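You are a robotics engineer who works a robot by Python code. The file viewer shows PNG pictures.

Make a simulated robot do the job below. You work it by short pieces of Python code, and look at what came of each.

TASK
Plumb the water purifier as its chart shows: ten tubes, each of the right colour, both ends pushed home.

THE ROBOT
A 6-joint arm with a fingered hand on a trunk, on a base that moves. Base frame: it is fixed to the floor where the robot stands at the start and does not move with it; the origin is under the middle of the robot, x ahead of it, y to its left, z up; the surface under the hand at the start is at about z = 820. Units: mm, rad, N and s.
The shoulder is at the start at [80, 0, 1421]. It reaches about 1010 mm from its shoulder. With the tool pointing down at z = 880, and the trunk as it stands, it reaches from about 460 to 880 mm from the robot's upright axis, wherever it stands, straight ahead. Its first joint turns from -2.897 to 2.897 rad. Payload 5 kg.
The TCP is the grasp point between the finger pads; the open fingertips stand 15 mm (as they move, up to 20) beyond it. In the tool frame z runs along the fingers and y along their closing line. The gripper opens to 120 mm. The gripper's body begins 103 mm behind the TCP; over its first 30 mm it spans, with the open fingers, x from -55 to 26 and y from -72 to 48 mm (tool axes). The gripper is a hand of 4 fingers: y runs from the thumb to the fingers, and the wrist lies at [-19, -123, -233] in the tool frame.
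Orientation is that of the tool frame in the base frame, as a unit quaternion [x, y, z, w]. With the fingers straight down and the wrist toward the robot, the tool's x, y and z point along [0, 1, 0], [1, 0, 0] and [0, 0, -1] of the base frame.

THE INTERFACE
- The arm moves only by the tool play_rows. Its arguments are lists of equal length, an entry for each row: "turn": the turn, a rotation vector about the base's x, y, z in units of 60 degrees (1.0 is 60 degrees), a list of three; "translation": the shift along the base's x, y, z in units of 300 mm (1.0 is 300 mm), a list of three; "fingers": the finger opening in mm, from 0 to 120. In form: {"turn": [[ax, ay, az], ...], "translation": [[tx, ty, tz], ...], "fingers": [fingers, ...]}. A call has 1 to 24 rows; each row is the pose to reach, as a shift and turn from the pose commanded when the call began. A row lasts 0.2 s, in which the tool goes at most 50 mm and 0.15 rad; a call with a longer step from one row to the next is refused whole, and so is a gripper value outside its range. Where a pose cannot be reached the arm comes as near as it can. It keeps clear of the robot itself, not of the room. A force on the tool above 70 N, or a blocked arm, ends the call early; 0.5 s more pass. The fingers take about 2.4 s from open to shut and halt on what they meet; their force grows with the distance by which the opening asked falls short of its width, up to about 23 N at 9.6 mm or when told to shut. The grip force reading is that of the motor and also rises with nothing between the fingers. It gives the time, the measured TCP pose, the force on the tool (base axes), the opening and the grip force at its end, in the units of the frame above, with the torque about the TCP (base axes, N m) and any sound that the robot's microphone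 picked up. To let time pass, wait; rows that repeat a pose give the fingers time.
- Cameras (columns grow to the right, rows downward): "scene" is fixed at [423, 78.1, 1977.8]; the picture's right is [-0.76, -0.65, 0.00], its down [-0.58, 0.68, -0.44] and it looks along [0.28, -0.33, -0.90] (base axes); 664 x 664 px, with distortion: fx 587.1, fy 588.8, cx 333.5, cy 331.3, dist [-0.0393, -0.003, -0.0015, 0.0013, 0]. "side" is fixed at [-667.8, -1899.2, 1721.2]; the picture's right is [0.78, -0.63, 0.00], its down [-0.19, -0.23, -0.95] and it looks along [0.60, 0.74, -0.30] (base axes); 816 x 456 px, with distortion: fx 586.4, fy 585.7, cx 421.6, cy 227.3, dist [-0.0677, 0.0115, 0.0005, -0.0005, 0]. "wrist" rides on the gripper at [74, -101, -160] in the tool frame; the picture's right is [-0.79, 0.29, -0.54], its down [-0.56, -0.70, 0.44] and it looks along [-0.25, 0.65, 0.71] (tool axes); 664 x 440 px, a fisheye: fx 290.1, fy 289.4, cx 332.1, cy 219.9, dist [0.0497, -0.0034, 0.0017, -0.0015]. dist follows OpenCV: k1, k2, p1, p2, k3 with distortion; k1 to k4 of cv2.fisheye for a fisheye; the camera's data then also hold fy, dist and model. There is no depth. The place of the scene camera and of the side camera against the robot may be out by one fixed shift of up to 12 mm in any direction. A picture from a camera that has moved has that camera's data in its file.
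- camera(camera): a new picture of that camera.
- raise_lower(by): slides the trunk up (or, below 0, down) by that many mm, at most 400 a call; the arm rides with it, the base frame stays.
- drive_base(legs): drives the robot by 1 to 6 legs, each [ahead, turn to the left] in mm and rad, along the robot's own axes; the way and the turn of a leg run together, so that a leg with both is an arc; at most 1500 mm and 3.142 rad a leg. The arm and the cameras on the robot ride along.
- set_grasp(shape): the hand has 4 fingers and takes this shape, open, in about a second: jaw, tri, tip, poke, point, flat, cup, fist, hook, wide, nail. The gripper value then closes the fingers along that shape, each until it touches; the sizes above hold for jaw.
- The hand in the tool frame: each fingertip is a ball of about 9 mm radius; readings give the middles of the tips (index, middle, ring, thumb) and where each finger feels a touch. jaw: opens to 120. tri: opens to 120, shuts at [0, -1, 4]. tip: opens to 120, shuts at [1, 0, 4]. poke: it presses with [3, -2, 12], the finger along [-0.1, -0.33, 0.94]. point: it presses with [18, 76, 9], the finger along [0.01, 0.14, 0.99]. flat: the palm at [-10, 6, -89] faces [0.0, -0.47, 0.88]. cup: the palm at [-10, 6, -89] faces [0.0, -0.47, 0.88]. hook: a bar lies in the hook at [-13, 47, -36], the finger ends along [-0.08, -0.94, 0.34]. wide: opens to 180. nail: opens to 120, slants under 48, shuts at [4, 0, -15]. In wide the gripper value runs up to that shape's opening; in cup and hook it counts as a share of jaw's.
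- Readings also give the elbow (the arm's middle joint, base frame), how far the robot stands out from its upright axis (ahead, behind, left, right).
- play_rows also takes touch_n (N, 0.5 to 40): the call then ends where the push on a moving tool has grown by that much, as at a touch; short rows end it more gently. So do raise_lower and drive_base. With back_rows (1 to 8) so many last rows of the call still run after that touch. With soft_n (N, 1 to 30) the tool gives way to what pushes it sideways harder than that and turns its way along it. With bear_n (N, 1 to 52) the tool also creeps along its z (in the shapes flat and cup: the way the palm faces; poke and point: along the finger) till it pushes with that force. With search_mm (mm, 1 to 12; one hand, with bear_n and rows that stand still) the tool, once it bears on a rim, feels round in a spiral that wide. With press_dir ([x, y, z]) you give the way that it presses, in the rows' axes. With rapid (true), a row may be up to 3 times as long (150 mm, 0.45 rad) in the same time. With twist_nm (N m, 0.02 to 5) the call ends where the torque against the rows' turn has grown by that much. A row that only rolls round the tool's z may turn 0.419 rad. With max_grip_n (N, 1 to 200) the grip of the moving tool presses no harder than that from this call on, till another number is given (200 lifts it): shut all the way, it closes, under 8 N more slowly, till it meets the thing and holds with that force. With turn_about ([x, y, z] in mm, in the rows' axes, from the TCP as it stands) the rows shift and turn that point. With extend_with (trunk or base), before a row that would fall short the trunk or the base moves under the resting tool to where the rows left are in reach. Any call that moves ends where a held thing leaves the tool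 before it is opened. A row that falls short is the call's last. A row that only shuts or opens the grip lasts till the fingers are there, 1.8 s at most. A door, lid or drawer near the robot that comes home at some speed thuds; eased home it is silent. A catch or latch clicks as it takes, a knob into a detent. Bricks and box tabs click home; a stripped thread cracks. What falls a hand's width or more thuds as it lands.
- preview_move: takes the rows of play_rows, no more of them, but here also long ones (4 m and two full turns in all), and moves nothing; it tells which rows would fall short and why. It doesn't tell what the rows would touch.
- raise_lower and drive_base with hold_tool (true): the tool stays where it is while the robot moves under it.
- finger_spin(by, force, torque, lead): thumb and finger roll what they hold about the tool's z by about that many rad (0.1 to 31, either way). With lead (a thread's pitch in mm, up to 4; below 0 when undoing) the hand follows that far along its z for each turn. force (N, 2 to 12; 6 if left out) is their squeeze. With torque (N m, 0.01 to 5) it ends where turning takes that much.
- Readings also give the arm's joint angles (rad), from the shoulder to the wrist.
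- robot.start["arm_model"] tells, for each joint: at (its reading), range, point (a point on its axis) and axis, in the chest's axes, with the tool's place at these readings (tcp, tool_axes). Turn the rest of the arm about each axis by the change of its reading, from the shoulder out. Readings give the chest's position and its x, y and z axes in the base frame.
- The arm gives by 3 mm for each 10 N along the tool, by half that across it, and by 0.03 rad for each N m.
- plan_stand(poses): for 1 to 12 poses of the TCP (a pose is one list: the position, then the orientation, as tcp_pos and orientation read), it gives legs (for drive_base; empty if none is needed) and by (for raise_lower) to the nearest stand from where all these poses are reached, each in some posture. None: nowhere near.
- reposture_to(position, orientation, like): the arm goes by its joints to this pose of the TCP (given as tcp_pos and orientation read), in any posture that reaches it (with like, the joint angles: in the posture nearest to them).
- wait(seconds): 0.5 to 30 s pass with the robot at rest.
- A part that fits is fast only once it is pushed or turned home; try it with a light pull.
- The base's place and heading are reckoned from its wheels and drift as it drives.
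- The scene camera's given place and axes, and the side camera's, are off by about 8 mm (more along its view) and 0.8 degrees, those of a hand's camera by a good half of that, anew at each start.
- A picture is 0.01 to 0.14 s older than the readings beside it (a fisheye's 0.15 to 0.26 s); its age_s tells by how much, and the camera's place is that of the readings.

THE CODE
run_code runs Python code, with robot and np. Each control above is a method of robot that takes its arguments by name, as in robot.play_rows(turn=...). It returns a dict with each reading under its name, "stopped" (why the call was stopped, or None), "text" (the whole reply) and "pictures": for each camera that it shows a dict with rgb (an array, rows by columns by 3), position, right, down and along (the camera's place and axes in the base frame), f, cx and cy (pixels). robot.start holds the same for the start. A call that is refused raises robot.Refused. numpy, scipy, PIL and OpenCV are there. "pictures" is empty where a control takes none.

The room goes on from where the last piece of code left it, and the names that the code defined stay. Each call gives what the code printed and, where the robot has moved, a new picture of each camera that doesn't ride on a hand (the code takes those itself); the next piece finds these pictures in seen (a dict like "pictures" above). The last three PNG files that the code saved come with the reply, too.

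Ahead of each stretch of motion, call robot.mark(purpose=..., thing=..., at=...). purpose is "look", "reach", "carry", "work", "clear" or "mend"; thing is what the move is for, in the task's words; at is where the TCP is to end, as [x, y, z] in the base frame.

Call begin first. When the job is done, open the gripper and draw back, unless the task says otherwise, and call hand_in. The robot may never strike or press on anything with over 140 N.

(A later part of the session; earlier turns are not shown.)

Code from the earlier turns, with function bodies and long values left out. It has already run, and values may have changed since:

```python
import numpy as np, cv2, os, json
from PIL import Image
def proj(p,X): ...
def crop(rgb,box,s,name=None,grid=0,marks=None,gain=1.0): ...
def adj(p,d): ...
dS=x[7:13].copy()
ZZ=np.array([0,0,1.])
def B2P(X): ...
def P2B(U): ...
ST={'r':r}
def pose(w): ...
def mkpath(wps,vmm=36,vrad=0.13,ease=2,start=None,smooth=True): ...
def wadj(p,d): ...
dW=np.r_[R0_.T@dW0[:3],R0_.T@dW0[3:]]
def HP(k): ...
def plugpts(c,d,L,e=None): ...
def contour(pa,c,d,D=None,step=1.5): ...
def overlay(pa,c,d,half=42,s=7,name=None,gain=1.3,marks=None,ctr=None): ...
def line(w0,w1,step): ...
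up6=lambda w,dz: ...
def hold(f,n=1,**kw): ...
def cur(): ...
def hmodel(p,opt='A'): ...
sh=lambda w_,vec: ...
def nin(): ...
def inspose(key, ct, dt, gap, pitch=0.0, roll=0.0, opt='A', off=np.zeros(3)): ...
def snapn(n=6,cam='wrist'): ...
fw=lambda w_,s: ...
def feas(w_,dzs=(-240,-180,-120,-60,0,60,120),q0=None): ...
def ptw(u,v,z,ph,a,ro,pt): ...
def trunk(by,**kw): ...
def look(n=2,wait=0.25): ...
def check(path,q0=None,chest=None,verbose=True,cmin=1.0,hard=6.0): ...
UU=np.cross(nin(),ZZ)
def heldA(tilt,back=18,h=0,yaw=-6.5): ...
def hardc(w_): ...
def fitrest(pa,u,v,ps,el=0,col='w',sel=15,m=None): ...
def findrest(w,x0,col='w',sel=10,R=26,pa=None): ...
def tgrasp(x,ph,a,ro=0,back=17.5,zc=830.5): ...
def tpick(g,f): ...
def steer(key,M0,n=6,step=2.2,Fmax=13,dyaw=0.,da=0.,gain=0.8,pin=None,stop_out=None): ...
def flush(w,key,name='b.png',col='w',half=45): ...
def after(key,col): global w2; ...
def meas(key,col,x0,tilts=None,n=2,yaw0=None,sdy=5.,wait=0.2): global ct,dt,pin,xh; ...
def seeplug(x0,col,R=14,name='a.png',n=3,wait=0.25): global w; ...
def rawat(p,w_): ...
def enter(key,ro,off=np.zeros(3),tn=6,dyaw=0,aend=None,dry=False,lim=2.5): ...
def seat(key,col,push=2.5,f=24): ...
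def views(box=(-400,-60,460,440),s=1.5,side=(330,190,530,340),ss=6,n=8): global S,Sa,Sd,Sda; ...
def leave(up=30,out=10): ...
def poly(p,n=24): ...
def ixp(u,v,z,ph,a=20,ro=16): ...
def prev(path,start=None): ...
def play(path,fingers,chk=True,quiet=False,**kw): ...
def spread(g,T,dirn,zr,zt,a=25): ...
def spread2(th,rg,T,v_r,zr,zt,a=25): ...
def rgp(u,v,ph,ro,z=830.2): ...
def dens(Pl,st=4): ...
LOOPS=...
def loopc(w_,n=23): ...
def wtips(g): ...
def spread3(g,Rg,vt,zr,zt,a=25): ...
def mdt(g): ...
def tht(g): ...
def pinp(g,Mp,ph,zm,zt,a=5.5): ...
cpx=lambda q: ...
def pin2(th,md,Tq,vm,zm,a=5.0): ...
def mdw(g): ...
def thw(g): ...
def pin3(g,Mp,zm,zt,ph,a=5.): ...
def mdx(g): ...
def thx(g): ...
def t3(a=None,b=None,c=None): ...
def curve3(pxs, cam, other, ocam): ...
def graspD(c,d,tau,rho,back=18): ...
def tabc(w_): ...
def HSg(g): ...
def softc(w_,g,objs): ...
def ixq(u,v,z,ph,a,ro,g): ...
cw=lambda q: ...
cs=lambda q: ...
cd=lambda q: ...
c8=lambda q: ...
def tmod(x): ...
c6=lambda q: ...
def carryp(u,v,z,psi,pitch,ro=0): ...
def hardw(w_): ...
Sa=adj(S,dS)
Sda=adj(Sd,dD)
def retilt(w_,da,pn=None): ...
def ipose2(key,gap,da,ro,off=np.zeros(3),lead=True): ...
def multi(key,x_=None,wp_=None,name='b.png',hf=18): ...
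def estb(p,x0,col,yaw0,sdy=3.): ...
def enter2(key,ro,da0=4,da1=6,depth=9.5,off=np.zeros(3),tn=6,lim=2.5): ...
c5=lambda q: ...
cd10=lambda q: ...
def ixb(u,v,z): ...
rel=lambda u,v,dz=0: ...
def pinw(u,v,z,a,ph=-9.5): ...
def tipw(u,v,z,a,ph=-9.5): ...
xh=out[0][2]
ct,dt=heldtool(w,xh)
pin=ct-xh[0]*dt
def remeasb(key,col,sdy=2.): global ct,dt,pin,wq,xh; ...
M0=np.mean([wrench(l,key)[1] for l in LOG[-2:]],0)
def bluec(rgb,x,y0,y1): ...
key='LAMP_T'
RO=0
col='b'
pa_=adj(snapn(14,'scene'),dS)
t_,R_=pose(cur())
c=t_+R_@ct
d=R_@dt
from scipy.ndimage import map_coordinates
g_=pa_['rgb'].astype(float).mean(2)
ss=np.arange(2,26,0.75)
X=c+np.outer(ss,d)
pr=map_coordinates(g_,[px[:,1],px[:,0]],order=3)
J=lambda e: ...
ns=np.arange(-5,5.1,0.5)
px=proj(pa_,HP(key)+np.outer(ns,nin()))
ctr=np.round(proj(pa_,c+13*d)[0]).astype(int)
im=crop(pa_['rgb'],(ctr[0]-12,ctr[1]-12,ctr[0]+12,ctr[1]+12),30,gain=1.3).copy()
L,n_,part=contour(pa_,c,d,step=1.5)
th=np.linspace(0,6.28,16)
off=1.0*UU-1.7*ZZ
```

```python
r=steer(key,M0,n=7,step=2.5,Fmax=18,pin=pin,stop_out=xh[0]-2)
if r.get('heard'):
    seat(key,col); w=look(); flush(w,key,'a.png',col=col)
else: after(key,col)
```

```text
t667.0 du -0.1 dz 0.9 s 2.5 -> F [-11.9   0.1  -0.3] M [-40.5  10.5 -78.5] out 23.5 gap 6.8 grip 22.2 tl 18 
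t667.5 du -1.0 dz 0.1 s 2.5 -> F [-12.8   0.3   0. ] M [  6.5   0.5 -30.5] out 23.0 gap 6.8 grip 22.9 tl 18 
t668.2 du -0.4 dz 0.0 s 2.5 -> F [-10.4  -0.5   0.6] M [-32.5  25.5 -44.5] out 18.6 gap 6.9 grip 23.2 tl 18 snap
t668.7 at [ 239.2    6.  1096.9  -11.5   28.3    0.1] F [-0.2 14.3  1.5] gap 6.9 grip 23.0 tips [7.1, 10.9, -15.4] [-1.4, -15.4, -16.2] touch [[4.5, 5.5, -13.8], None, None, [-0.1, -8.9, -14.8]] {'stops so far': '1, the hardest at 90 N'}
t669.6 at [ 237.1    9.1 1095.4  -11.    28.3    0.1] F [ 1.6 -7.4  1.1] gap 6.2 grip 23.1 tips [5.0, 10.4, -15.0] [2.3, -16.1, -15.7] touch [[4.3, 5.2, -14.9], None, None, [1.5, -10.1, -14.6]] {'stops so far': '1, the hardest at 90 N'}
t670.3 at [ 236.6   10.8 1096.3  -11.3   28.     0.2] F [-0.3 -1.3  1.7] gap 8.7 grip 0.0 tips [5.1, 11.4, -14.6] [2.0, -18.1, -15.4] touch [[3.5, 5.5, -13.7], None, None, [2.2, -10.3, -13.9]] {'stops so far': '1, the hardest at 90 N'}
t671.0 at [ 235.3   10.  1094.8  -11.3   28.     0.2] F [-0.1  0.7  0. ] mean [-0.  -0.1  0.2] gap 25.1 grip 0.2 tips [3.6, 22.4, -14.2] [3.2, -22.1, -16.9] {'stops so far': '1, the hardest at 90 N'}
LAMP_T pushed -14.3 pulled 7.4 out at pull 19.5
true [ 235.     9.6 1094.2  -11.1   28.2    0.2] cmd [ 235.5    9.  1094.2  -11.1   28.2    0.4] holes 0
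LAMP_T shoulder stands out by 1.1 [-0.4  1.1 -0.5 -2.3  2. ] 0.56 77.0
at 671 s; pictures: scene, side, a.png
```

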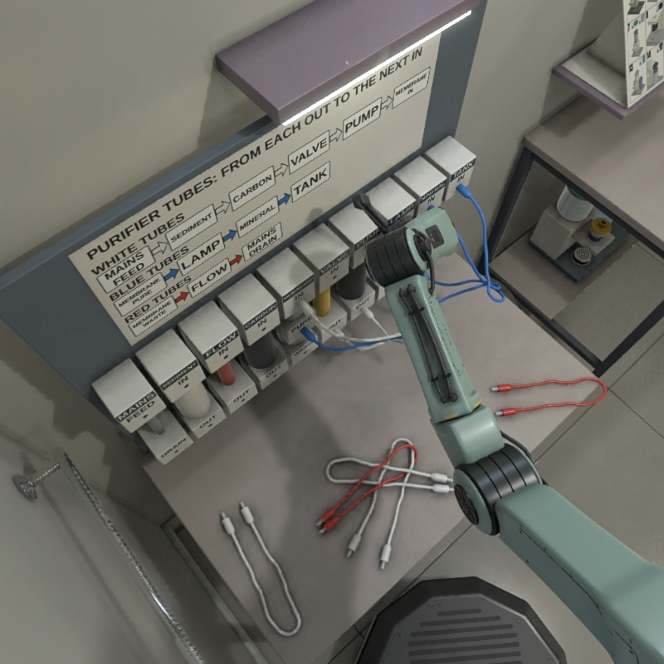

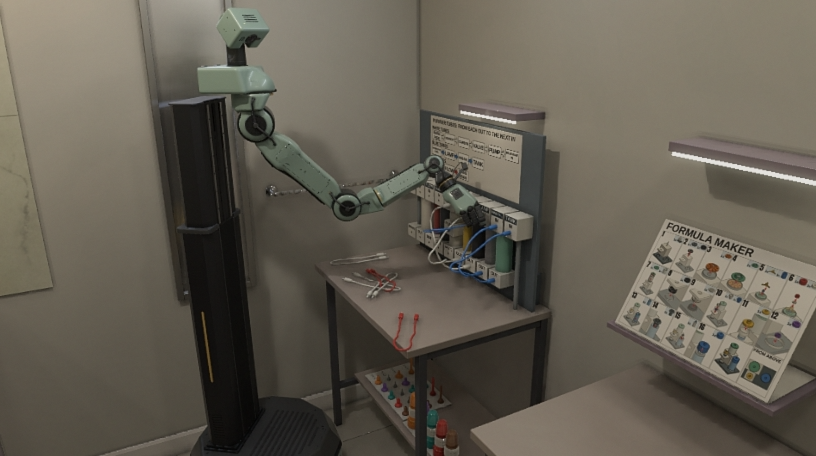

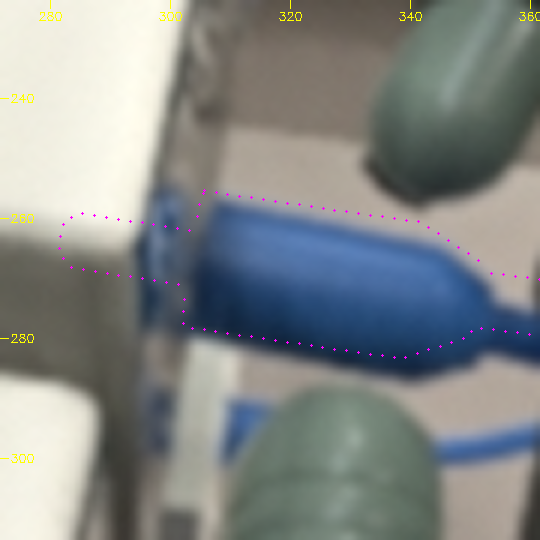

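```python
ST['cmd']=w['true'].copy()
views((-400,-20,470,450),1.55,n=8)
xa,inf=fitrest(Sa,276,286,54,0,col='r',sel=3); print(xa.round(1),inf['rms'],inf['W'])
xb,inf=fitrest(Sa,244,327,54,0,col='r',sel=3); print(xb.round(1),inf['rms'],inf['W'])
g=tgrasp(xa,xa[3]-8,26,0,back=18); print(g.round(1),feas(g,dzs=(-100,-50,0,47)))
for ro in (-30,-36,-42):
  for a in (18,24,28):
    c_,d_=heldA(a,18,0,-8); p_=inspose('MEM_B',c_,d_,-13.8,roll=ro); print(ro,a,p_.round(0),round(hardc(p_),1),feas(p_,dzs=(-100,-50,0,47)))
```

```text
[277.7 288.3 827.3  55.   -0.2] 0.35 34.0
[245.2 329.6 827.3  57.3  -0.1] 0.3 32.0
[290.8 295.4 814.6  47.   26.    0. ]  -100:m0.61j4c39q7=-0.1 -50:m0.74j4c39q7=-0.1 0:m0.86j4c39q7=-0.2 47:m0.97j4c39q7=-0.3
-30 18 [ 13.  10. 897.  -9.  23. -30.] -2.7  -100:m0.35j4c-3q7=1.9 -50:m0.41j4c-3q7=2.0 0:m0.49j4c-3q7=2.2 47:--
-30 24 [ 14.   8. 897.  -9.  29. -30.] 12.7  -100:m0.42j4c5q7=1.9 -50:m0.47j4c5q7=2.1 0:m0.53j4c5q7=2.2 47:--
-30 28 [ 14.   7. 897.  -9.  33. -30.] 23.6  -100:m0.47j4c5q7=1.9 -50:m0.52j4c5q7=2.1 0:m0.57j4c5q7=2.3 47:--
-36 18 [ 15.  10. 898. -10.  24. -36.] 4.4  -100:m0.36j4c4q7=1.9 -50:m0.41j4c4q7=2.1 0:-- 47:--
-36 24 [ 15.   8. 898. -10.  30. -36.] 17.3  -100:m0.43j4c5q7=2.0 -50:m0.47j4c5q7=2.1 0:m0.43j2c5q7=2.4 47:--
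-36 28 [ 15.   7. 899. -10.  34. -36.] 23.5  -100:m0.48j4c5q7=2.0 -50:m0.51j4c5q7=2.1 0:m0.54j2c5q7=2.4 47:--
-42 18 [ 16.  10. 899. -11.  25. -41.] 5.7  -100:m0.36j4c5q7=2.0 -50:m0.40j4c5q7=2.2 0:-- 47:--
-42 24 [ 16.   8. 900. -11.  31. -41.] 11.7  -100:m0.43j4c5q7=2.0 -50:m0.45j4c5q7=2.2 0:-- 47:--
-42 28 [ 16.   7. 900. -11.  35. -41.] 13.2  -100:m0.48j4c6q7=2.0 -50:m0.50j4c5q7=2.2 0:-- 47:--
at 671 s; pictures: b.png, c.png
```

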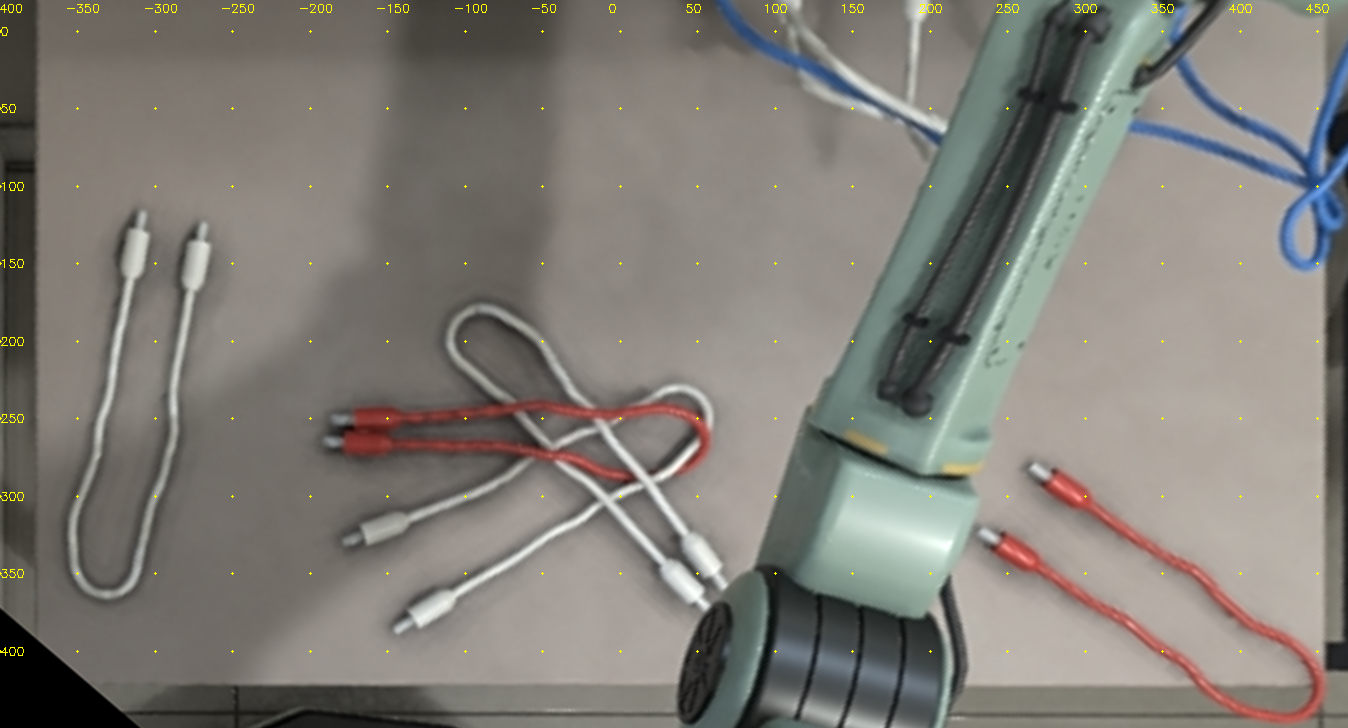

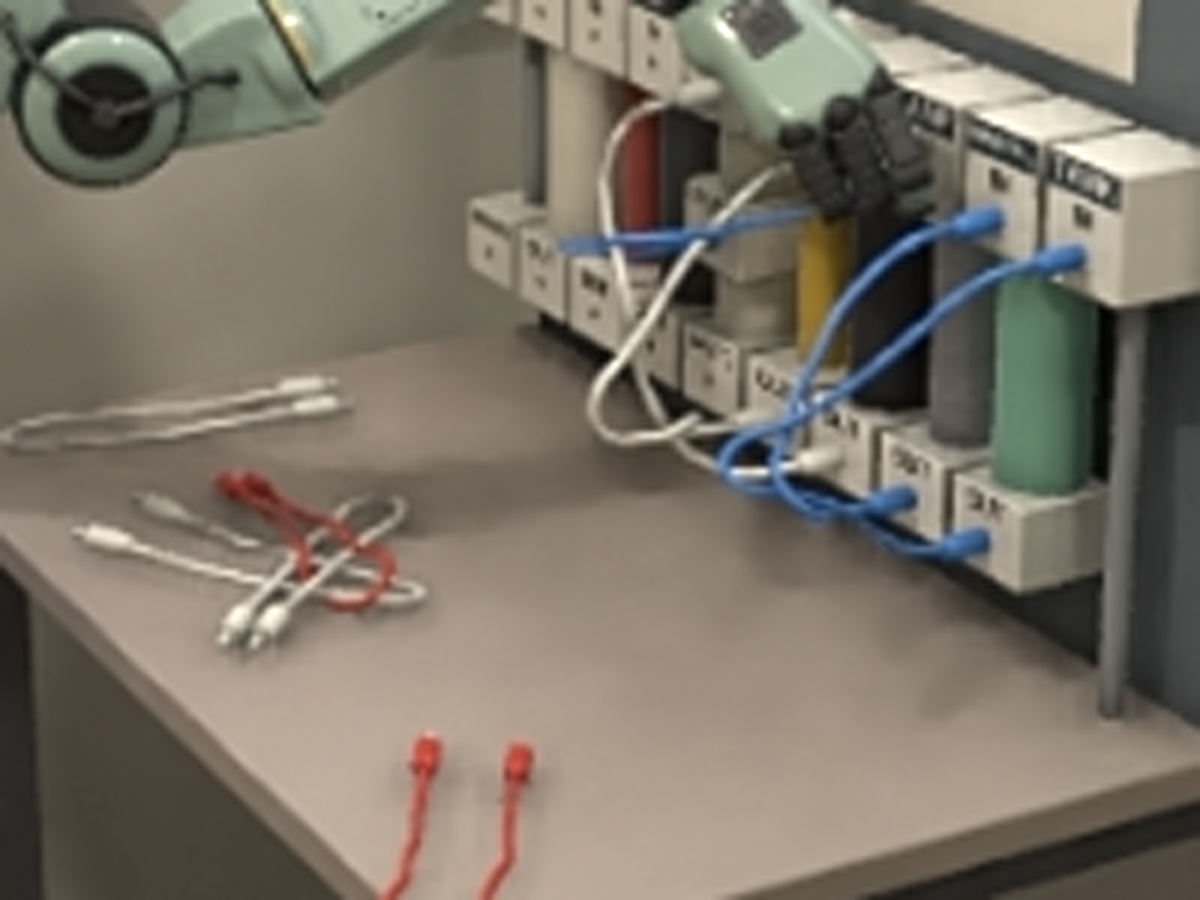

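```python
c0=cur(); l1=leave(26,8)+[0,0,0,0,5,0]
pre=up6(g,32)
wp=[l1,[245,130,1175,0,32,0],[285,290,1140,30,28,0],up6(pre,100)+[4,6,0,0,0,0]]
P=mkpath(wp,vmm=38)
OB={k:v for k,v in LOOPS.items() if k in('W1','B')}
OB['B3n']=dens(np.array([[234,25,1110],[215,80,1095],[170,150,1065],[130,175,1055],[90,120,1040],[30,60,1015],[3,20,1010]],float),3)
for p in P[::2]: print(p.round(0),softc(p,30,OB))
check(P); prev(P)
robot.mark(purpose='clear',thing='blue tube at LAMP IN',at=P2B(l1[:3]).tolist())
r=play(P[:3],25)
robot.mark(purpose='reach',thing='first end of a red tube',at=P2B(g[:3]).tolist())
r=play(P[3:],np.linspace(25,32,len(P)-3).round(0).tolist())
r=trunk(-100)
x1=seeplug(xa,'r',R=16)
```

```text
[ 234.   18. 1103.  -11.   30.    0.] W1:23(14) B:27(16) B3n:12(23) tab 286 hard 52
[ 237.   67. 1138.   -7.   33.    0.] W1:56(14) B:64(16) B3n:40(24) tab 321 hard 111
[ 248.  133. 1163.    2.   32.    0.] W1:114(14) B:117(16) B3n:87(14) tab 346 hard 167
[ 263.  203. 1159.   14.   30.    0.] W1:173(14) B:152(16) B3n:127(14) tab 342 hard 229
[ 278.  260. 1120.   26.   29.    0.] W1:208(14) B:154(16) B3n:156(14) tab 303 hard 272
[ 287.  287. 1054.   36.   27.    0.] W1:216(14) B:135(16) B3n:175(24) tab 237 hard 277
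[293. 298. 983.  44.  26.   0.] W1:220(14) B:107(16) B3n:195(23) tab 166 hard 207
[295. 301. 947.  47.  26.   0.] W1:222(23) B:93(15) B3n:208(9) tab 130 hard 171
rows 15 ik True margin (0.31, 4, 6) hard (51.6, 9, 'front', 0) fingers (14.4, 14, 'front', 0) dq 0.16 q_end [ 1.18  0.15  1.76  0.55 -1.36 -0.1 ]
every row is in reach
fingertips at the last pose, as now bent (base frame): [[442.0, -514.0, 962.0], [400.0, -513.0, 993.0], [379.0, -526.0, 993.0], [413.0, -481.0, 964.0]]
rows 3 ik True margin (0.43, 4, 2) hard (51.6, 9, 'front', 0) fingers (14.4, 14, 'front', 0) dq 0.16 q_end [ 0.47  0.53  1.74 -0.52 -1.58  1.36]
t672.1 at [ 240.4   65.9 1139.9   -7.2   32.9    0.4] F [0.3 0.4 0. ] gap 24.6 grip 0.0 tips [4.2, 20.8, -13.4] [3.2, -22.1, -16.9] {'stops so far': '1, the hardest at 90 N'}
rows 12 ik True margin (0.3, 4, 3) hard (141.4, 9, 'front', 0) fingers (101.3, 14, 'front', 0) dq 0.15 q_end [ 1.19  0.14  1.77  0.55 -1.36 -0.1 ]
t674.9 at [297.4 300.3 945.9  46.7  26.1  -0. ] F [0.6 0.3 1.4] gap 32.0 grip 0.0 tips [3.7, 25.1, -14.9] [2.9, -26.9, -16.1] {'stops so far': '1, the hardest at 90 N'}
t676.6 at [296.8 300.2 847.3  46.7  26.1  -0.1] F [ 0.1 -0.1  0.9] gap 32.0 grip 0.2 tips [3.7, 25.1, -14.9] [2.9, -26.9, -16.1] {'stops so far': '1, the hardest at 90 N'}
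true [297.7 300.5 846.1  46.7  26.1  -0.2] cmd [294.8 301.4 846.6  47.   26.    0. ] holes 0
tips [array([317.2, 284.5, 861.2]), array([282.5, 323.2, 861.7])]
plug [276.6 288.1 827.6  56.4   0.6] score 21.2 0.63 79.0
in tool (back,y,h,tilt,yaw) [27.3  0.4 34.7 25.4 -9.6]
at 677 s; pictures: scene, side, a.png
```

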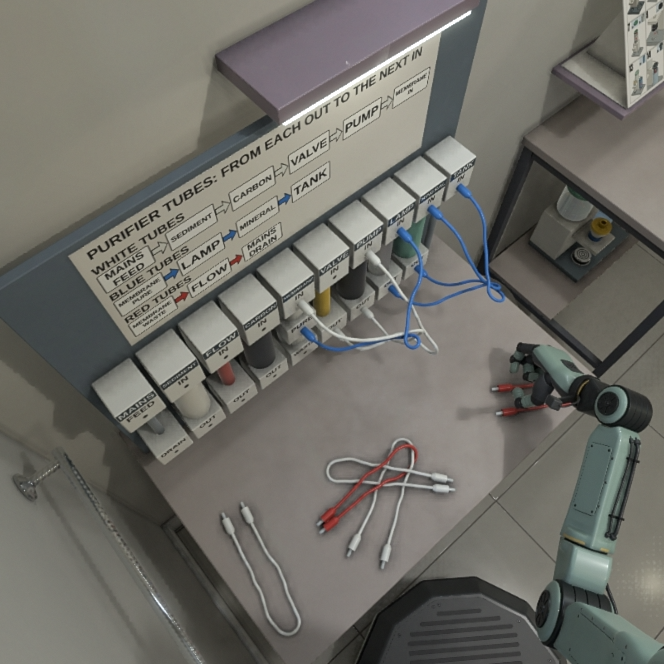

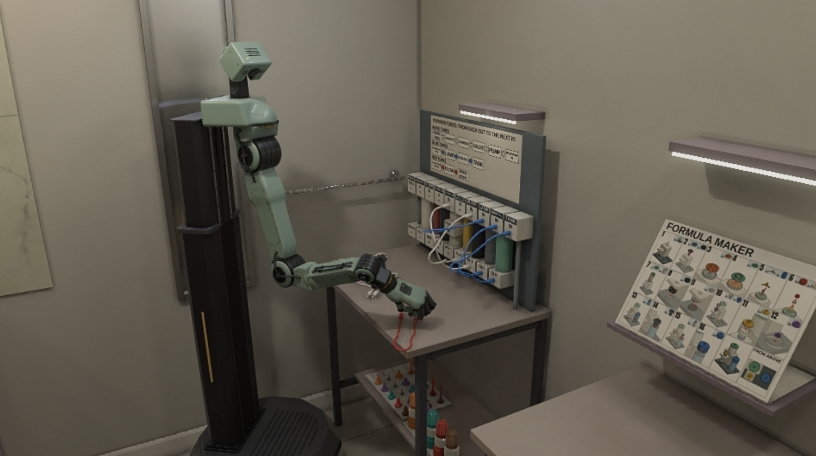

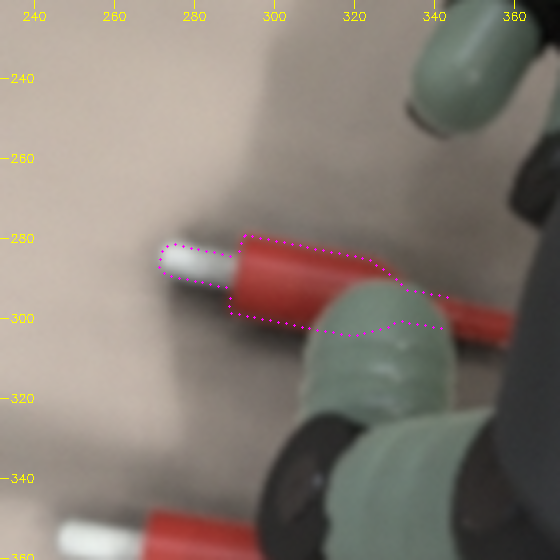

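```python
views((-400,-20,470,450),1.55,n=8)
Image.fromarray(crop(Sa['rgb'],(280,210,520,380),5,gain=1.3,grid=20)).save('a.png')
Image.fromarray(crop(Sda['rgb'],(410,195,515,285),11,gain=1.5,grid=10)).save('b.png')
import os; os.remove('c.png')
```

```text
at 677 s; pictures: a.png, b.png
```

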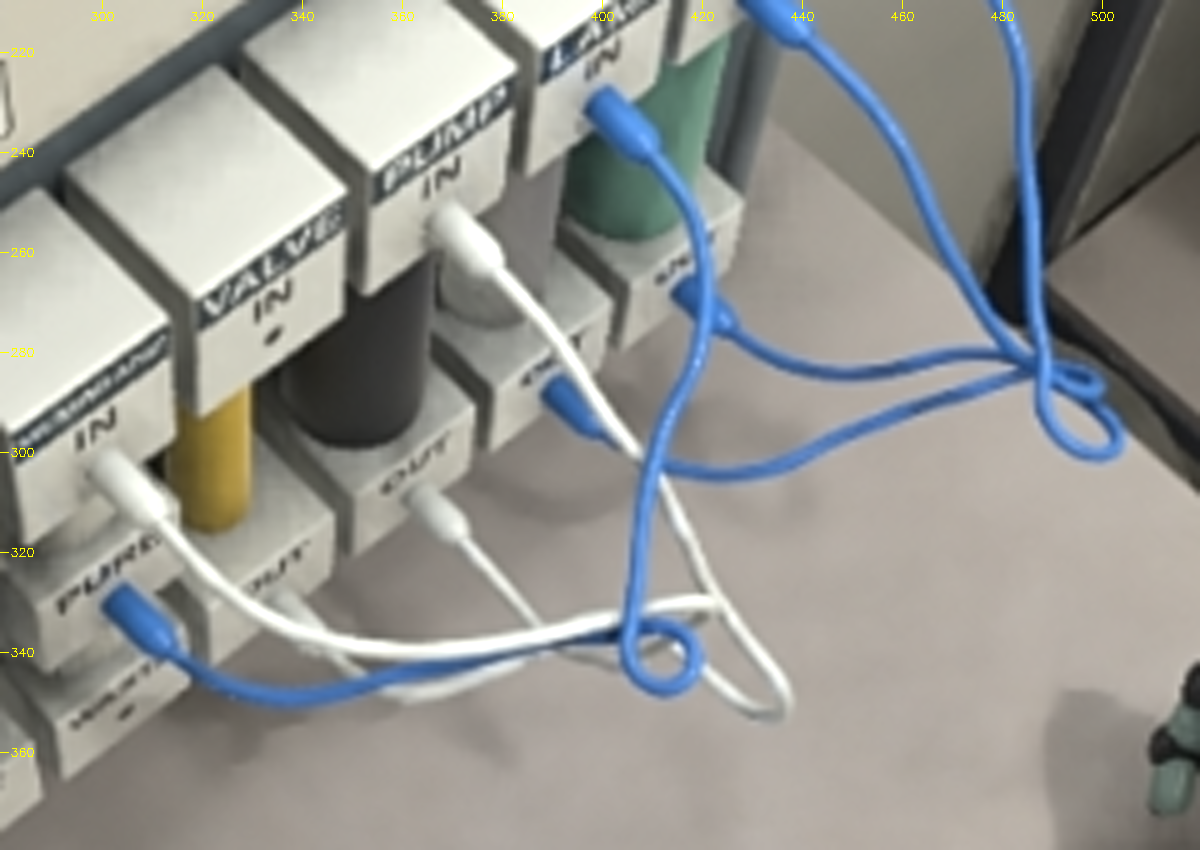

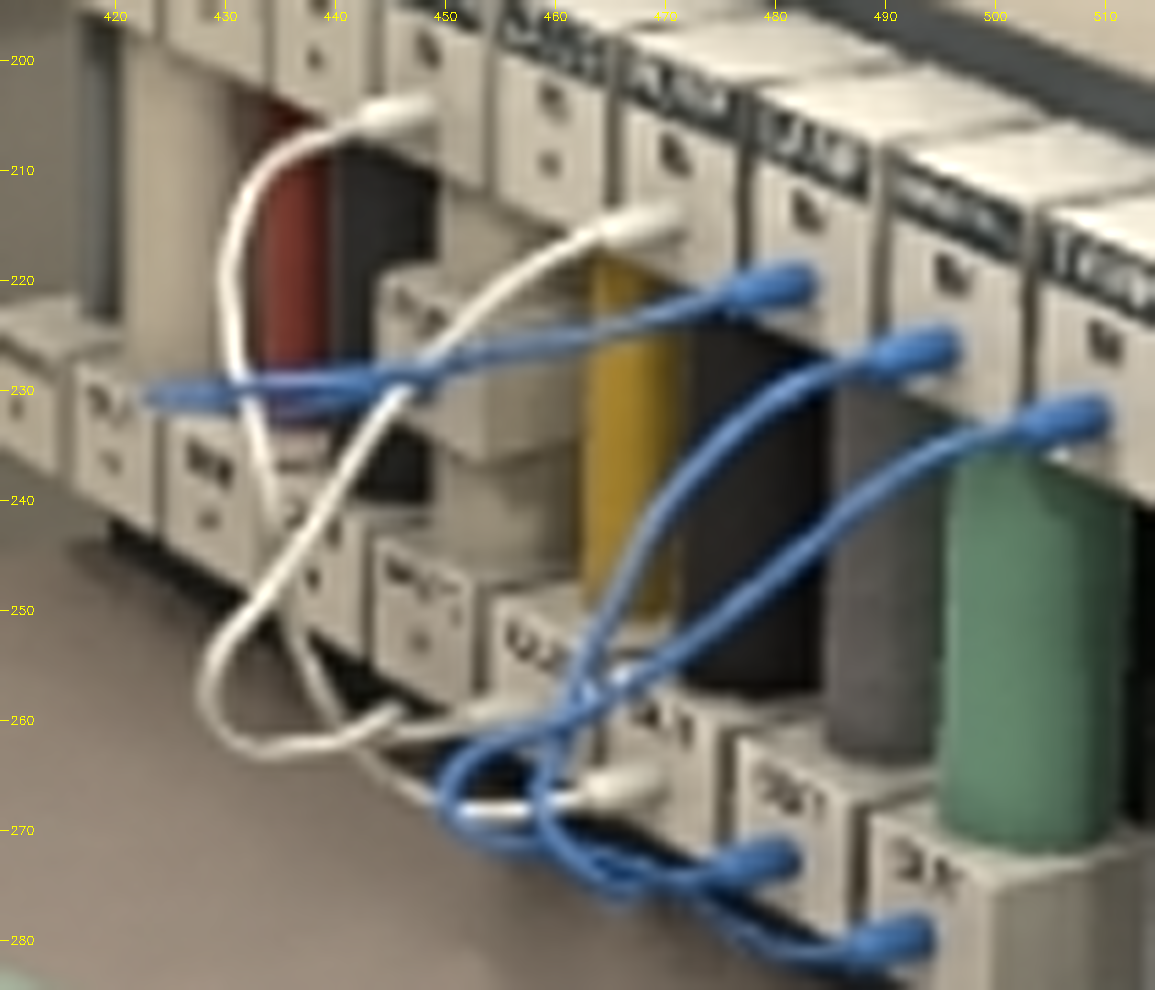

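```python
w2u=curve3([(311,312),(322,326),(338,336),(358,340),(380,338),(405,332),(422,330)],Sa,np.array([(442,206),(434,210),(431,216),(430,222),(431.5,230),(434,240),(436,251),(440,260)],float),Sda); print(w2u)
b3a=curve3([(314,340),(325,347),(337,349),(352,347),(370,342),(390,338),(405,336),(416,338),(419,343),(413,347)],Sa,np.array([(446,229),(440,230.5),(433,231.5),(423,230.5)],float),Sda); print(b3a)
b3b=curve3([(406,343),(406,330),(409,310),(414,292),(420,277),(420,258),(412,241)],Sa,np.array([(423,230.5),(440,229),(455,226.5),(470,223),(476,221.5)],float),Sda); print(b3b)
print(LOOPS['W1'][::12].round(0))
```

```text
[[   5.   21. 1110.    4.]
 [   6.   48. 1102.    0.]
 [  18.   75. 1089.    0.]
 [  44.   97. 1074.    0.]
 [  78.  116. 1065.    0.]
 [ 117.  137. 1069.    0.]
 [ 150.  149. 1051.    0.]]
[[   5.   23. 1011.    0.]
 [  10.   48. 1013.    0.]
 [  23.   67. 1018.    0.]
 [  43.   84. 1026.    0.]
 [  70.  101. 1037.    0.]
 [  97.  122. 1049.    0.]
 [ 117.  139. 1057.    0.]
 [ 125.  156. 1064.    0.]
 [ 122.  167. 1066.    0.]
 [ 110.  165. 1062.    0.]]
[[ 107.  151. 1061.    1.]
 [ 123.  134. 1065.    0.]
 [ 150.  112. 1073.    0.]
 [ 177.   95. 1083.    0.]
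 [ 202.   83. 1092.    0.]
 [ 224.   59. 1103.    0.]
 [ 235.   26. 1109.    0.]]
[[ 157.   30. 1108.]
 [ 150.   70. 1088.]
 [ 136.  100. 1062.]
 [ 122.  130. 1035.]
 [ 105.  158. 1003.]
 [  98.  172.  970.]
 [ 120.  152.  943.]
 [ 143.  122.  932.]
 [ 123.   93.  921.]
 [  96.   61.  914.]
 [  82.   23.  912.]]
at 677 s; pictures: none, as the robot has not moved
```

```python
w1u=curve3([(380,263),(395,285),(410,305),(424,330),(436,346)],Sa,np.array([(463,216),(455,221),(447,229),(440,240),(432,251),(428,257)],float),Sda); print(w1u)
w1l=curve3([(432,352),(420,343),(400,341),(380,344),(360,349),(345,338)],Sa,np.array([(428,257),(431,262),(440,262),(445,259),(446,261),(452,260)],float),Sda); print(w1l)
LOOPS['W1']=dens(np.r_[[[157,0,1110]],w1u[:,:3],w1l[:2,:3],[[130,120,935],[96,61,914],[82,23,912],[80,0,910]]],3)
LOOPS['W2']=dens(np.r_[[[3,0,1110]],w2u[:,:3],[[165,140,1000],[165,100,930],[157,25,910]]],3)
LOOPS['B3']=dens(np.r_[[[3,0,1010]],b3a[:,:3],b3b[:,:3],[[234,0,1110]]],3)
PM={'plugM':dens(np.array([[3.4,-7,1009.7],[3.4,18,1009.7]]),2)}
for ro in (-24,-30,-36,-42):
  for a in (22,26,30):
    c_,d_=heldA(a,18,0,-9); p_=inspose('MEM_B',c_,d_,-13.8,roll=ro); print(ro,a,p_.round(0),softc(p_,8,{**PM,'B3':LOOPS['B3'],'W1':LOOPS['W1']}),'|',softc(fw(p_,-40),8,{'B3':LOOPS['B3'],'W2':LOOPS['W2']}))
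```

```text
[[ 158.   26. 1111.    4.]
 [ 157.   66. 1092.    0.]
 [ 162.  103. 1065.    0.]
 [ 166.  143. 1022.    0.]
 [ 172.  173.  995.    0.]]
[[170. 171. 967.   0.]
 [171. 140. 957.   0.]
 [148. 109. 947.   0.]
 [119.  85. 936.   0.]
 [ 87.  63. 922.   0.]
 [ 83.  23. 913.   1.]]
-24 22 [ 12.   9. 896. -10.  26. -24.] plugM:11(9) B3:7(9) W1:30(16) tab 61 hard 1 | B3:21(9) W2:79(9) tab 61 hard 40
-24 26 [ 12.   7. 896. -10.  30. -24.] plugM:16(9) B3:9(9) W1:30(16) tab 61 hard 13 | B3:25(9) W2:80(9) tab 61 hard 52
-24 30 [ 12.   6. 897. -10.  34. -24.] plugM:21(9) B3:12(9) W1:30(16) tab 61 hard 24 | B3:29(9) W2:82(9) tab 61 hard 64
-30 22 [ 14.   9. 897. -11.  27. -30.] plugM:15(9) B3:11(9) W1:33(16) tab 58 hard 6 | B3:25(9) W2:83(9) tab 58 hard 42
-30 26 [ 14.   7. 897. -11.  31. -30.] plugM:19(9) B3:14(9) W1:33(16) tab 57 hard 16 | B3:29(9) W2:85(9) tab 57 hard 54
-30 30 [ 14.   6. 898. -11.  35. -30.] plugM:24(9) B3:16(9) W1:33(16) tab 57 hard 27 | B3:33(9) W2:86(9) tab 57 hard 63
-36 22 [ 15.   9. 898. -11.  28. -35.] plugM:20(9) B3:18(9) W1:37(16) tab 54 hard 12 | B3:31(9) W2:89(9) tab 54 hard 41
-36 26 [ 15.   7. 898. -11.  32. -35.] plugM:23(9) B3:20(9) W1:37(16) tab 54 hard 19 | B3:35(9) W2:90(9) tab 54 hard 49
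-36 30 [ 15.   6. 899. -11.  36. -35.] plugM:28(9) B3:22(9) W1:37(16) tab 54 hard 26 | B3:38(9) W2:92(9) tab 54 hard 57
-42 22 [ 16.   9. 899. -12.  30. -41.] plugM:26(9) B3:24(9) W1:41(16) tab 51 hard 8 | B3:35(15) W2:94(9) tab 51 hard 28
-42 26 [ 16.   7. 900. -12.  34. -41.] plugM:29(9) B3:26(9) W1:41(16) tab 51 hard 12 | B3:36(15) W2:96(9) tab 51 hard 37
-42 30 [ 16.   6. 900. -12.  38. -41.] plugM:32(9) B3:28(9) W1:41(16) tab 50 hard 14 | B3:38(15) W2:96(15) tab 50 hard 47
at 677 s; pictures: none, as the robot has not moved
```

```python
g=tgrasp(x1,48,27,0,back=17.5); print(g.round(1))
r=tpick(g,32)
key='MEM_B'; RO=-28; col='r'
robot.mark(purpose='carry',thing='first end of a red tube',at=(HP(key)-35*nin()).tolist())
c0=cur(); r=play(mkpath([c0+[-8,-4,28,0,0,0]],vmm=10,ease=1),0,chk=False)
w=meas(key,col,np.array([17.5,1,0,26,-8.]),tilts=(10,18,26,34))
overlay(wadj(w,dW),*hmodel(w)(xh),name='a.png',half=50,s=6,gain=1.4)
```

```text
[289.2 294.3 814.7  48.   27.    0. ]
t677.8 at [289.8 294.4 822.9  48.1  26.7   0.3] F [2.5 1.2 8.8] gap 32.3 grip 0.0 tips [3.7, 25.1, -14.9] [2.9, -26.9, -16.1] touch [None, None, None, [-4.0, -53.1, -13.7]] {'stops so far': '1, the hardest at 90 N'}
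t679.3 at [288.5 293.3 824.8  48.   26.5   0.8] F [0.3 0.1 3.9] gap 28.1 grip 0.0 tips [4.6, 21.5, -15.1] [1.8, -25.5, -16.0] touch [None, None, None, [-5.8, -53.3, -13.8]] STOP stopped in row 3: the force on the tool changed by as much as was asked; the commanded pose now lies on the ro {'stops so far': '1, the hardest at 90 N'}
t681.4 at [288.2 293.2 824.4  48.1  27.    0.1] F [-0.4 -1.5  5.1] gap 4.3 grip 22.9 tips [4.3, 9.2, -14.7] [2.2, -17.3, -14.6] touch [[-0.2, 2.5, -8.4], None, None, [-3.3, -11.5, -4.4]] {'stops so far': '1, the hardest at 90 N'}
t682.5 at [280.1 289.8 849.3  47.9  27.    0.1] F [-0.1  0.5 -0.1] gap 3.6 grip 22.8 tips [4.3, 9.2, -14.7] [2.2, -17.3, -14.6] touch [[0.3, 2.9, -6.9], None, None, [-3.3, -10.3, -4.1]] {'stops so far': '1, the hardest at 90 N'}
true [280.2 290.  848.4  48.   27.2  -0.1] cmd [280.2 289.2 852.4  48.1  27.    0.1] holes 1
held [16.9  0.1 10.3 25.4 -5.8] yaws [np.float64(-5.8), np.float64(-5.8), np.float64(-5.8)] 0.58 68.0 tl 4.5 gap 3.6 grip 22.8
at 683 s; pictures: scene, side, a.png
```

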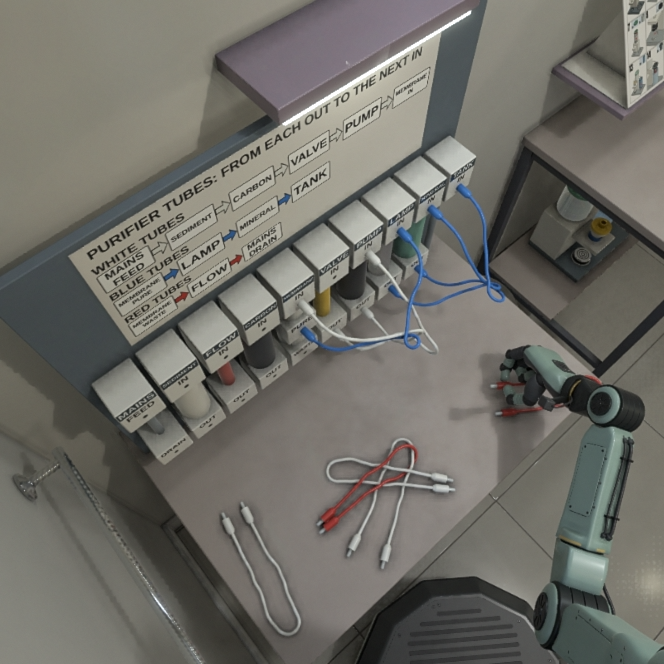

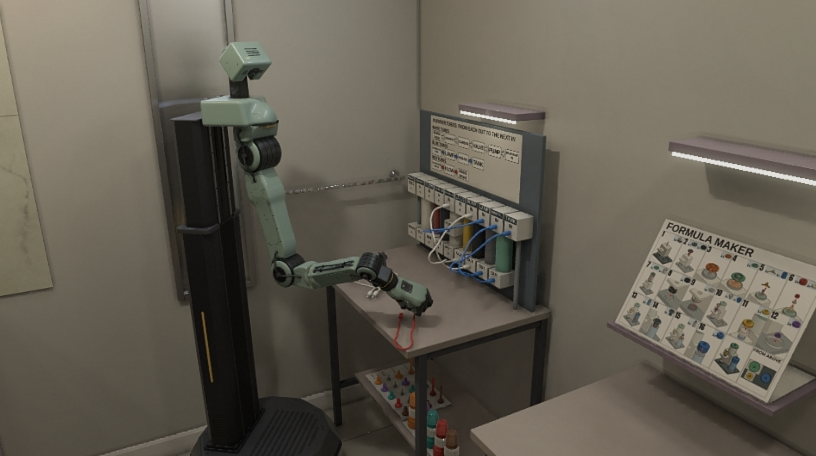

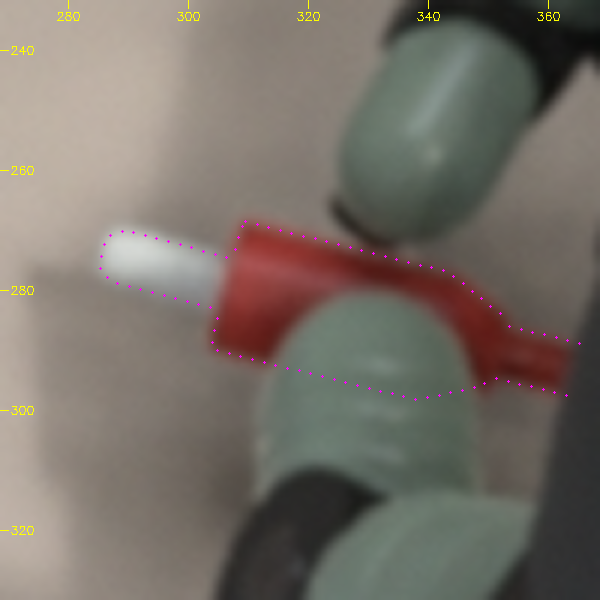

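```python
ST['cmd']=w['true'].copy()
t_,R_=pose(cur()); pc=B2P(t_+R_@pin); print(pc)
yh=R_[:,1].copy(); yh[2]=0; yh/=np.linalg.norm(yh)
a1=sh(cur(),26*yh); a2=up6(a1,828.0-pc[2]); a2[3]-=5
a2=ptw(*(B2P(t_+R_@pin+26*yh)[:2]),828.0,43,27,0,pin)
robot.mark(purpose='mend',thing='first end of a red tube',at=P2B(a2[:3]).tolist())
r=play(mkpath([(a1+a2)/2+[0,0,4,0,0,0]+np.r_[(a1-cur())[:2]*-0.1,0,0,0,0],a2],vmm=12,ease=1),0,chk=False)
r=hold(23,1)
t_,R_=pose(cur()); c=t_+R_@ct; d=R_@dt; cp=B2P(c); dP=B2P(c+d)-cp
x0=np.array([cp[0],cp[1],827.3,np.degrees(np.arctan2(-dP[0],-dP[1])),0]); print(x0.round(1))
x1=seeplug(x0,'r',R=12)
xb2=findrest(w,xb,col='r',sel=3,R=20)
```

```text
[280.14 295.31 852.57]
t684.3 at [298.2 269.7 824.7  43.   26.9   0.3] F [ 0.8 -0.4 -0.6] gap 3.0 grip 23.0 tips [4.7, 9.9, -12.3] [1.7, -17.3, -16.1] touch [[0.1, 4.1, -4.9], None, None, [-2.7, -9.9, -6.3]] {'stops so far': '1, the hardest at 90 N'}
t685.8 at [298.3 270.1 824.6  43.1  26.9   0.2] F [-0.2  0.   0.1] mean [ 0.3 -0.1  0.1] gap 24.4 grip 0.1 tips [3.9, 21.2, -15.2] [3.6, -22.0, -16.0] {'stops so far': '1, the hardest at 90 N'}
[284.8 264.8 827.3  48.8   0. ]
true [297.7 269.1 824.4  43.2  27.1   0.1] cmd [298.1 270.7 823.8  43.   27.    0. ] holes 0
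tips [array([315.6, 257.1, 839.7]), array([284.5, 287.1, 840.4])]
plug [284.6 262.3 827.6  50.3   0.7] score 21.4 0.62 86.0
in tool (back,y,h,tilt,yaw) [17.9 -1.4 12.9 26.4 -7.1]
plug [241.4 327.5 827.5  56.8  -2.9] score 27.3 0.68 128.0
at 686 s; pictures: scene, side, a.png
```

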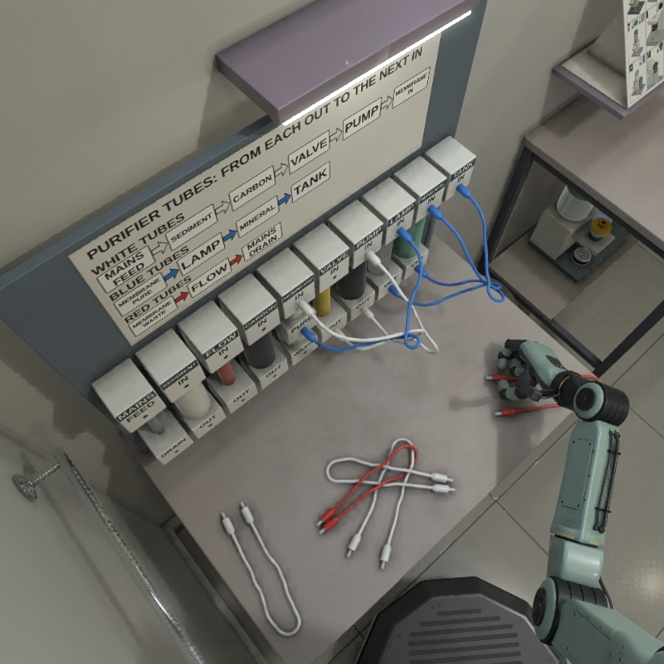

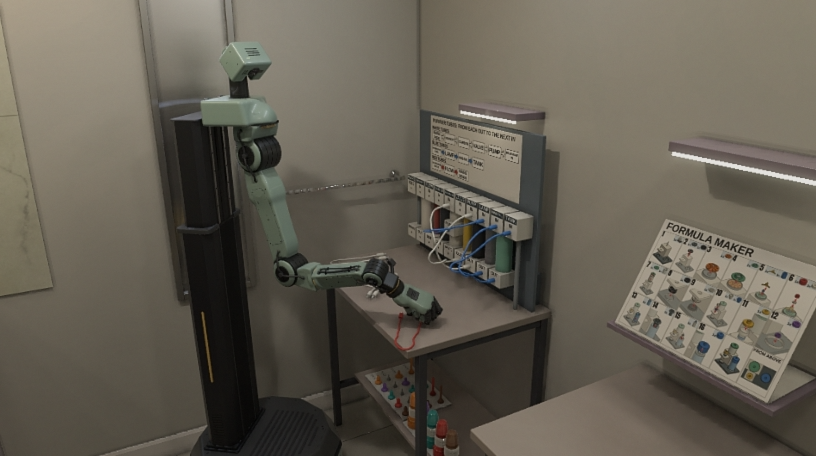

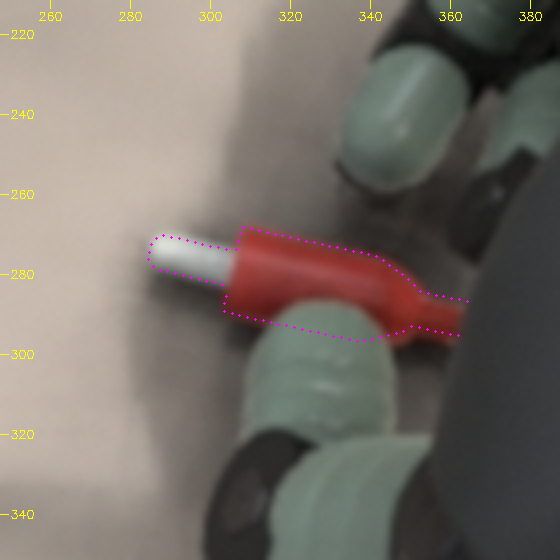

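```python
g=tgrasp(x1,42.5,27,0,back=17.5); print(g.round(1))
robot.mark(purpose='reach',thing='first end of a red tube',at=P2B(g[:3]).tolist())
r=play(np.r_[line(cur(),up6(g,4),3),line(up6(g,4),up6(g,-5),1.4)],24,touch_n=2.5,chk=False)
if r['tcp_pos'][2]>819: raise RuntimeError('stopped high')
r=hold(0,1,bear_n=3,press_dir=[0,0,-1],max_grip_n=200); ST['cmd']=None
robot.mark(purpose='carry',thing='first end of a red tube',at=(HP(key)-35*nin()).tolist())
c0=cur(); r=play(mkpath([c0+[-10,0,30,0,0,0]],vmm=10,ease=1),0,chk=False)
w=meas(key,col,np.array([17.5,1,0,26,-8.]),tilts=(10,18,26,34))
overlay(wadj(w,dW),*hmodel(w)(xh),name='a.png',half=50,s=6,gain=1.4)
```

```text
[296.5 269.8 814.7  42.5  27.    0. ]
t687.8 at [295.8 272.2 814.4  42.6  27.    0.2] F [ 0.2  0.3 -0.1] gap 24.3 grip 0.1 tips [3.9, 21.2, -15.2] [3.2, -21.5, -16.8] touch [None, None, None, [-2.1, -18.9, -6.9]] STOP stopped in row 8: the force on the tool changed by as much as was asked; the commanded pose now lies on the ro {'stops so far': '1, the hardest at 90 N'}
t689.9 at [297.  271.6 813.7  42.6  27.    0.2] F [-1.9 -0.3  2.9] gap 8.2 grip 22.8 tips [4.8, 10.6, -15.9] [2.6, -15.7, -16.7] touch [[3.5, 5.1, -14.4], None, None, [3.3, -9.9, -13.1]] {'stops so far': '1, the hardest at 90 N'}
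t691.3 at [286.2 271.9 842.   42.6  27.    0.2] F [ 0.5 -1.3  0.1] gap 7.6 grip 10.4 tips [5.1, 10.5, -14.3] [3.5, -17.1, -17.5] touch [[3.9, 5.2, -13.9], None, None, [2.7, -8.7, -15.2]] {'stops so far': '1, the hardest at 90 N'}
true [287.2 269.4 840.6  42.6  26.9   0.2] cmd [287.  271.6 843.7  42.6  27.    0.2] holes 0
held [16.7  0.8  2.3 24.  -8.1] yaws [np.float64(-8.1), np.float64(-8.1), np.float64(-8.1)] 0.49 76.0 tl 3.3 gap 7.6 grip 10.4
at 691 s; pictures: scene, side, a.png
```

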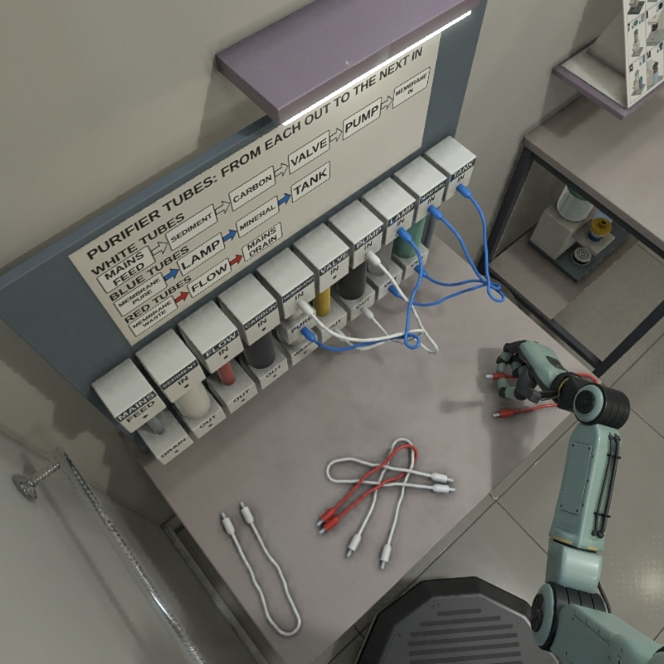

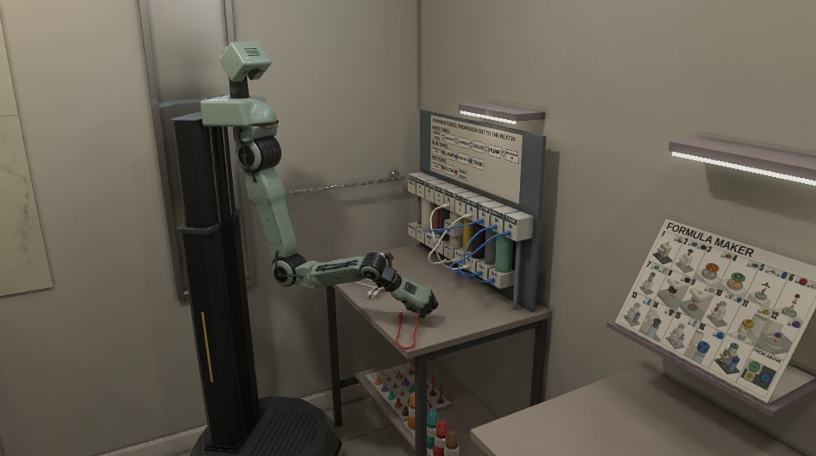

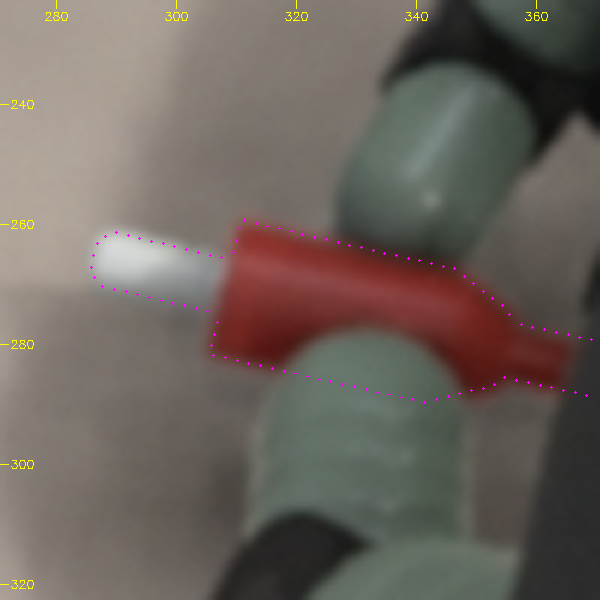

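```python
ST['cmd']=w['true'].copy()
OB={k:LOOPS[k] for k in('W1','W2','B3','B')}
wp=[carryp(262,275,940,50,6),carryp(200,285,1085,50,12),carryp(10,275,1090,38,12),carryp(-95,120,1075,12,10,-10),carryp(-60,70,935,3,6,-24),ipose2(key,30,6,RO,lead=False)]
P=mkpath(wp,vmm=38)
for p in P[::2]: print(p.round(0),softc(p,8,OB))
print(P[-1].round(0),softc(P[-1],8,OB))
check(P); prev(P)
```

```text
[283. 270. 852.  43.  27.   0.] W1:169(13) W2:194(0) B3:189(0) B:80(15) tab 36 hard 75
[263. 271. 911.  43.  30.   0.] W1:135(23) W2:171(23) B3:189(0) B:71(15) tab 94 hard 131
[236. 274. 980.  43.  32.   0.] W1:110(23) W2:140(16) B3:165(23) B:107(15) tab 163 hard 196
[ 196.  277. 1042.   42.   35.    0.] W1:106(16) W2:121(16) B3:125(23) B:152(15) tab 224 hard 254
[ 129.  276. 1070.   39.   36.    0.] W1:110(16) W2:101(16) B3:88(16) B:204(15) tab 252 hard 281
[  55.  266. 1073.   33.   36.   -0.] W1:131(16) W2:105(16) B3:78(16) B:258(15) tab 255 hard 280
[  -9.  231. 1071.   25.   36.   -3.] W1:152(15) W2:104(15) B3:84(15) B:301(15) tab 251 hard 252
[ -54.  172. 1065.   15.   35.   -6.] W1:166(15) W2:81(16) B3:102(15) B:320(16) tab 242 hard 200
[ -77.  113. 1031.    5.   33.  -12.] W1:177(15) W2:56(15) B3:76(16) B:312(16) tab 204 hard 136
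[-63.  81. 966.  -1.  31. -19.] W1:138(16) W2:65(15) B3:42(15) B:273(16) tab 134 hard 96
[-18.  59. 913.  -6.  32. -25.] W1:75(16) W2:84(9) B3:34(15) B:218(16) tab 76 hard 70
[ 14.  49. 896.  -9.  34. -27.] W1:41(16) W2:84(9) B3:32(9) B:185(16) tab 58 hard 69
[ 14.  49. 896.  -9.  34. -27.] W1:41(16) W2:84(9) B3:32(9) B:185(16) tab 58 hard 69
rows 23 ik True margin (-0.05, 2, 11) hard (68.5, 0, 'front', 21) fingers (37.0, 14, 'table', 0) dq 0.23 q_end [-0.09  0.4   1.26 -1.24 -1.51  2.  ]
would fall short: row 10, 11, 12, 13, 14, 15 (row 10: joint 3 at its end (1 is at the shoulder); short by 5.0 mm and 0.0 rad; another posture of the arm reaches the last pose; with extend_with the robot looks for a place from which the rows are in reach)
fingertips at the last pose, as now bent (base frame): [[711.0, -250.0, 917.0], [678.0, -209.0, 942.0], [656.0, -203.0, 937.0], [716.0, -225.0, 904.0]]
at 691 s; pictures: scene, side
```

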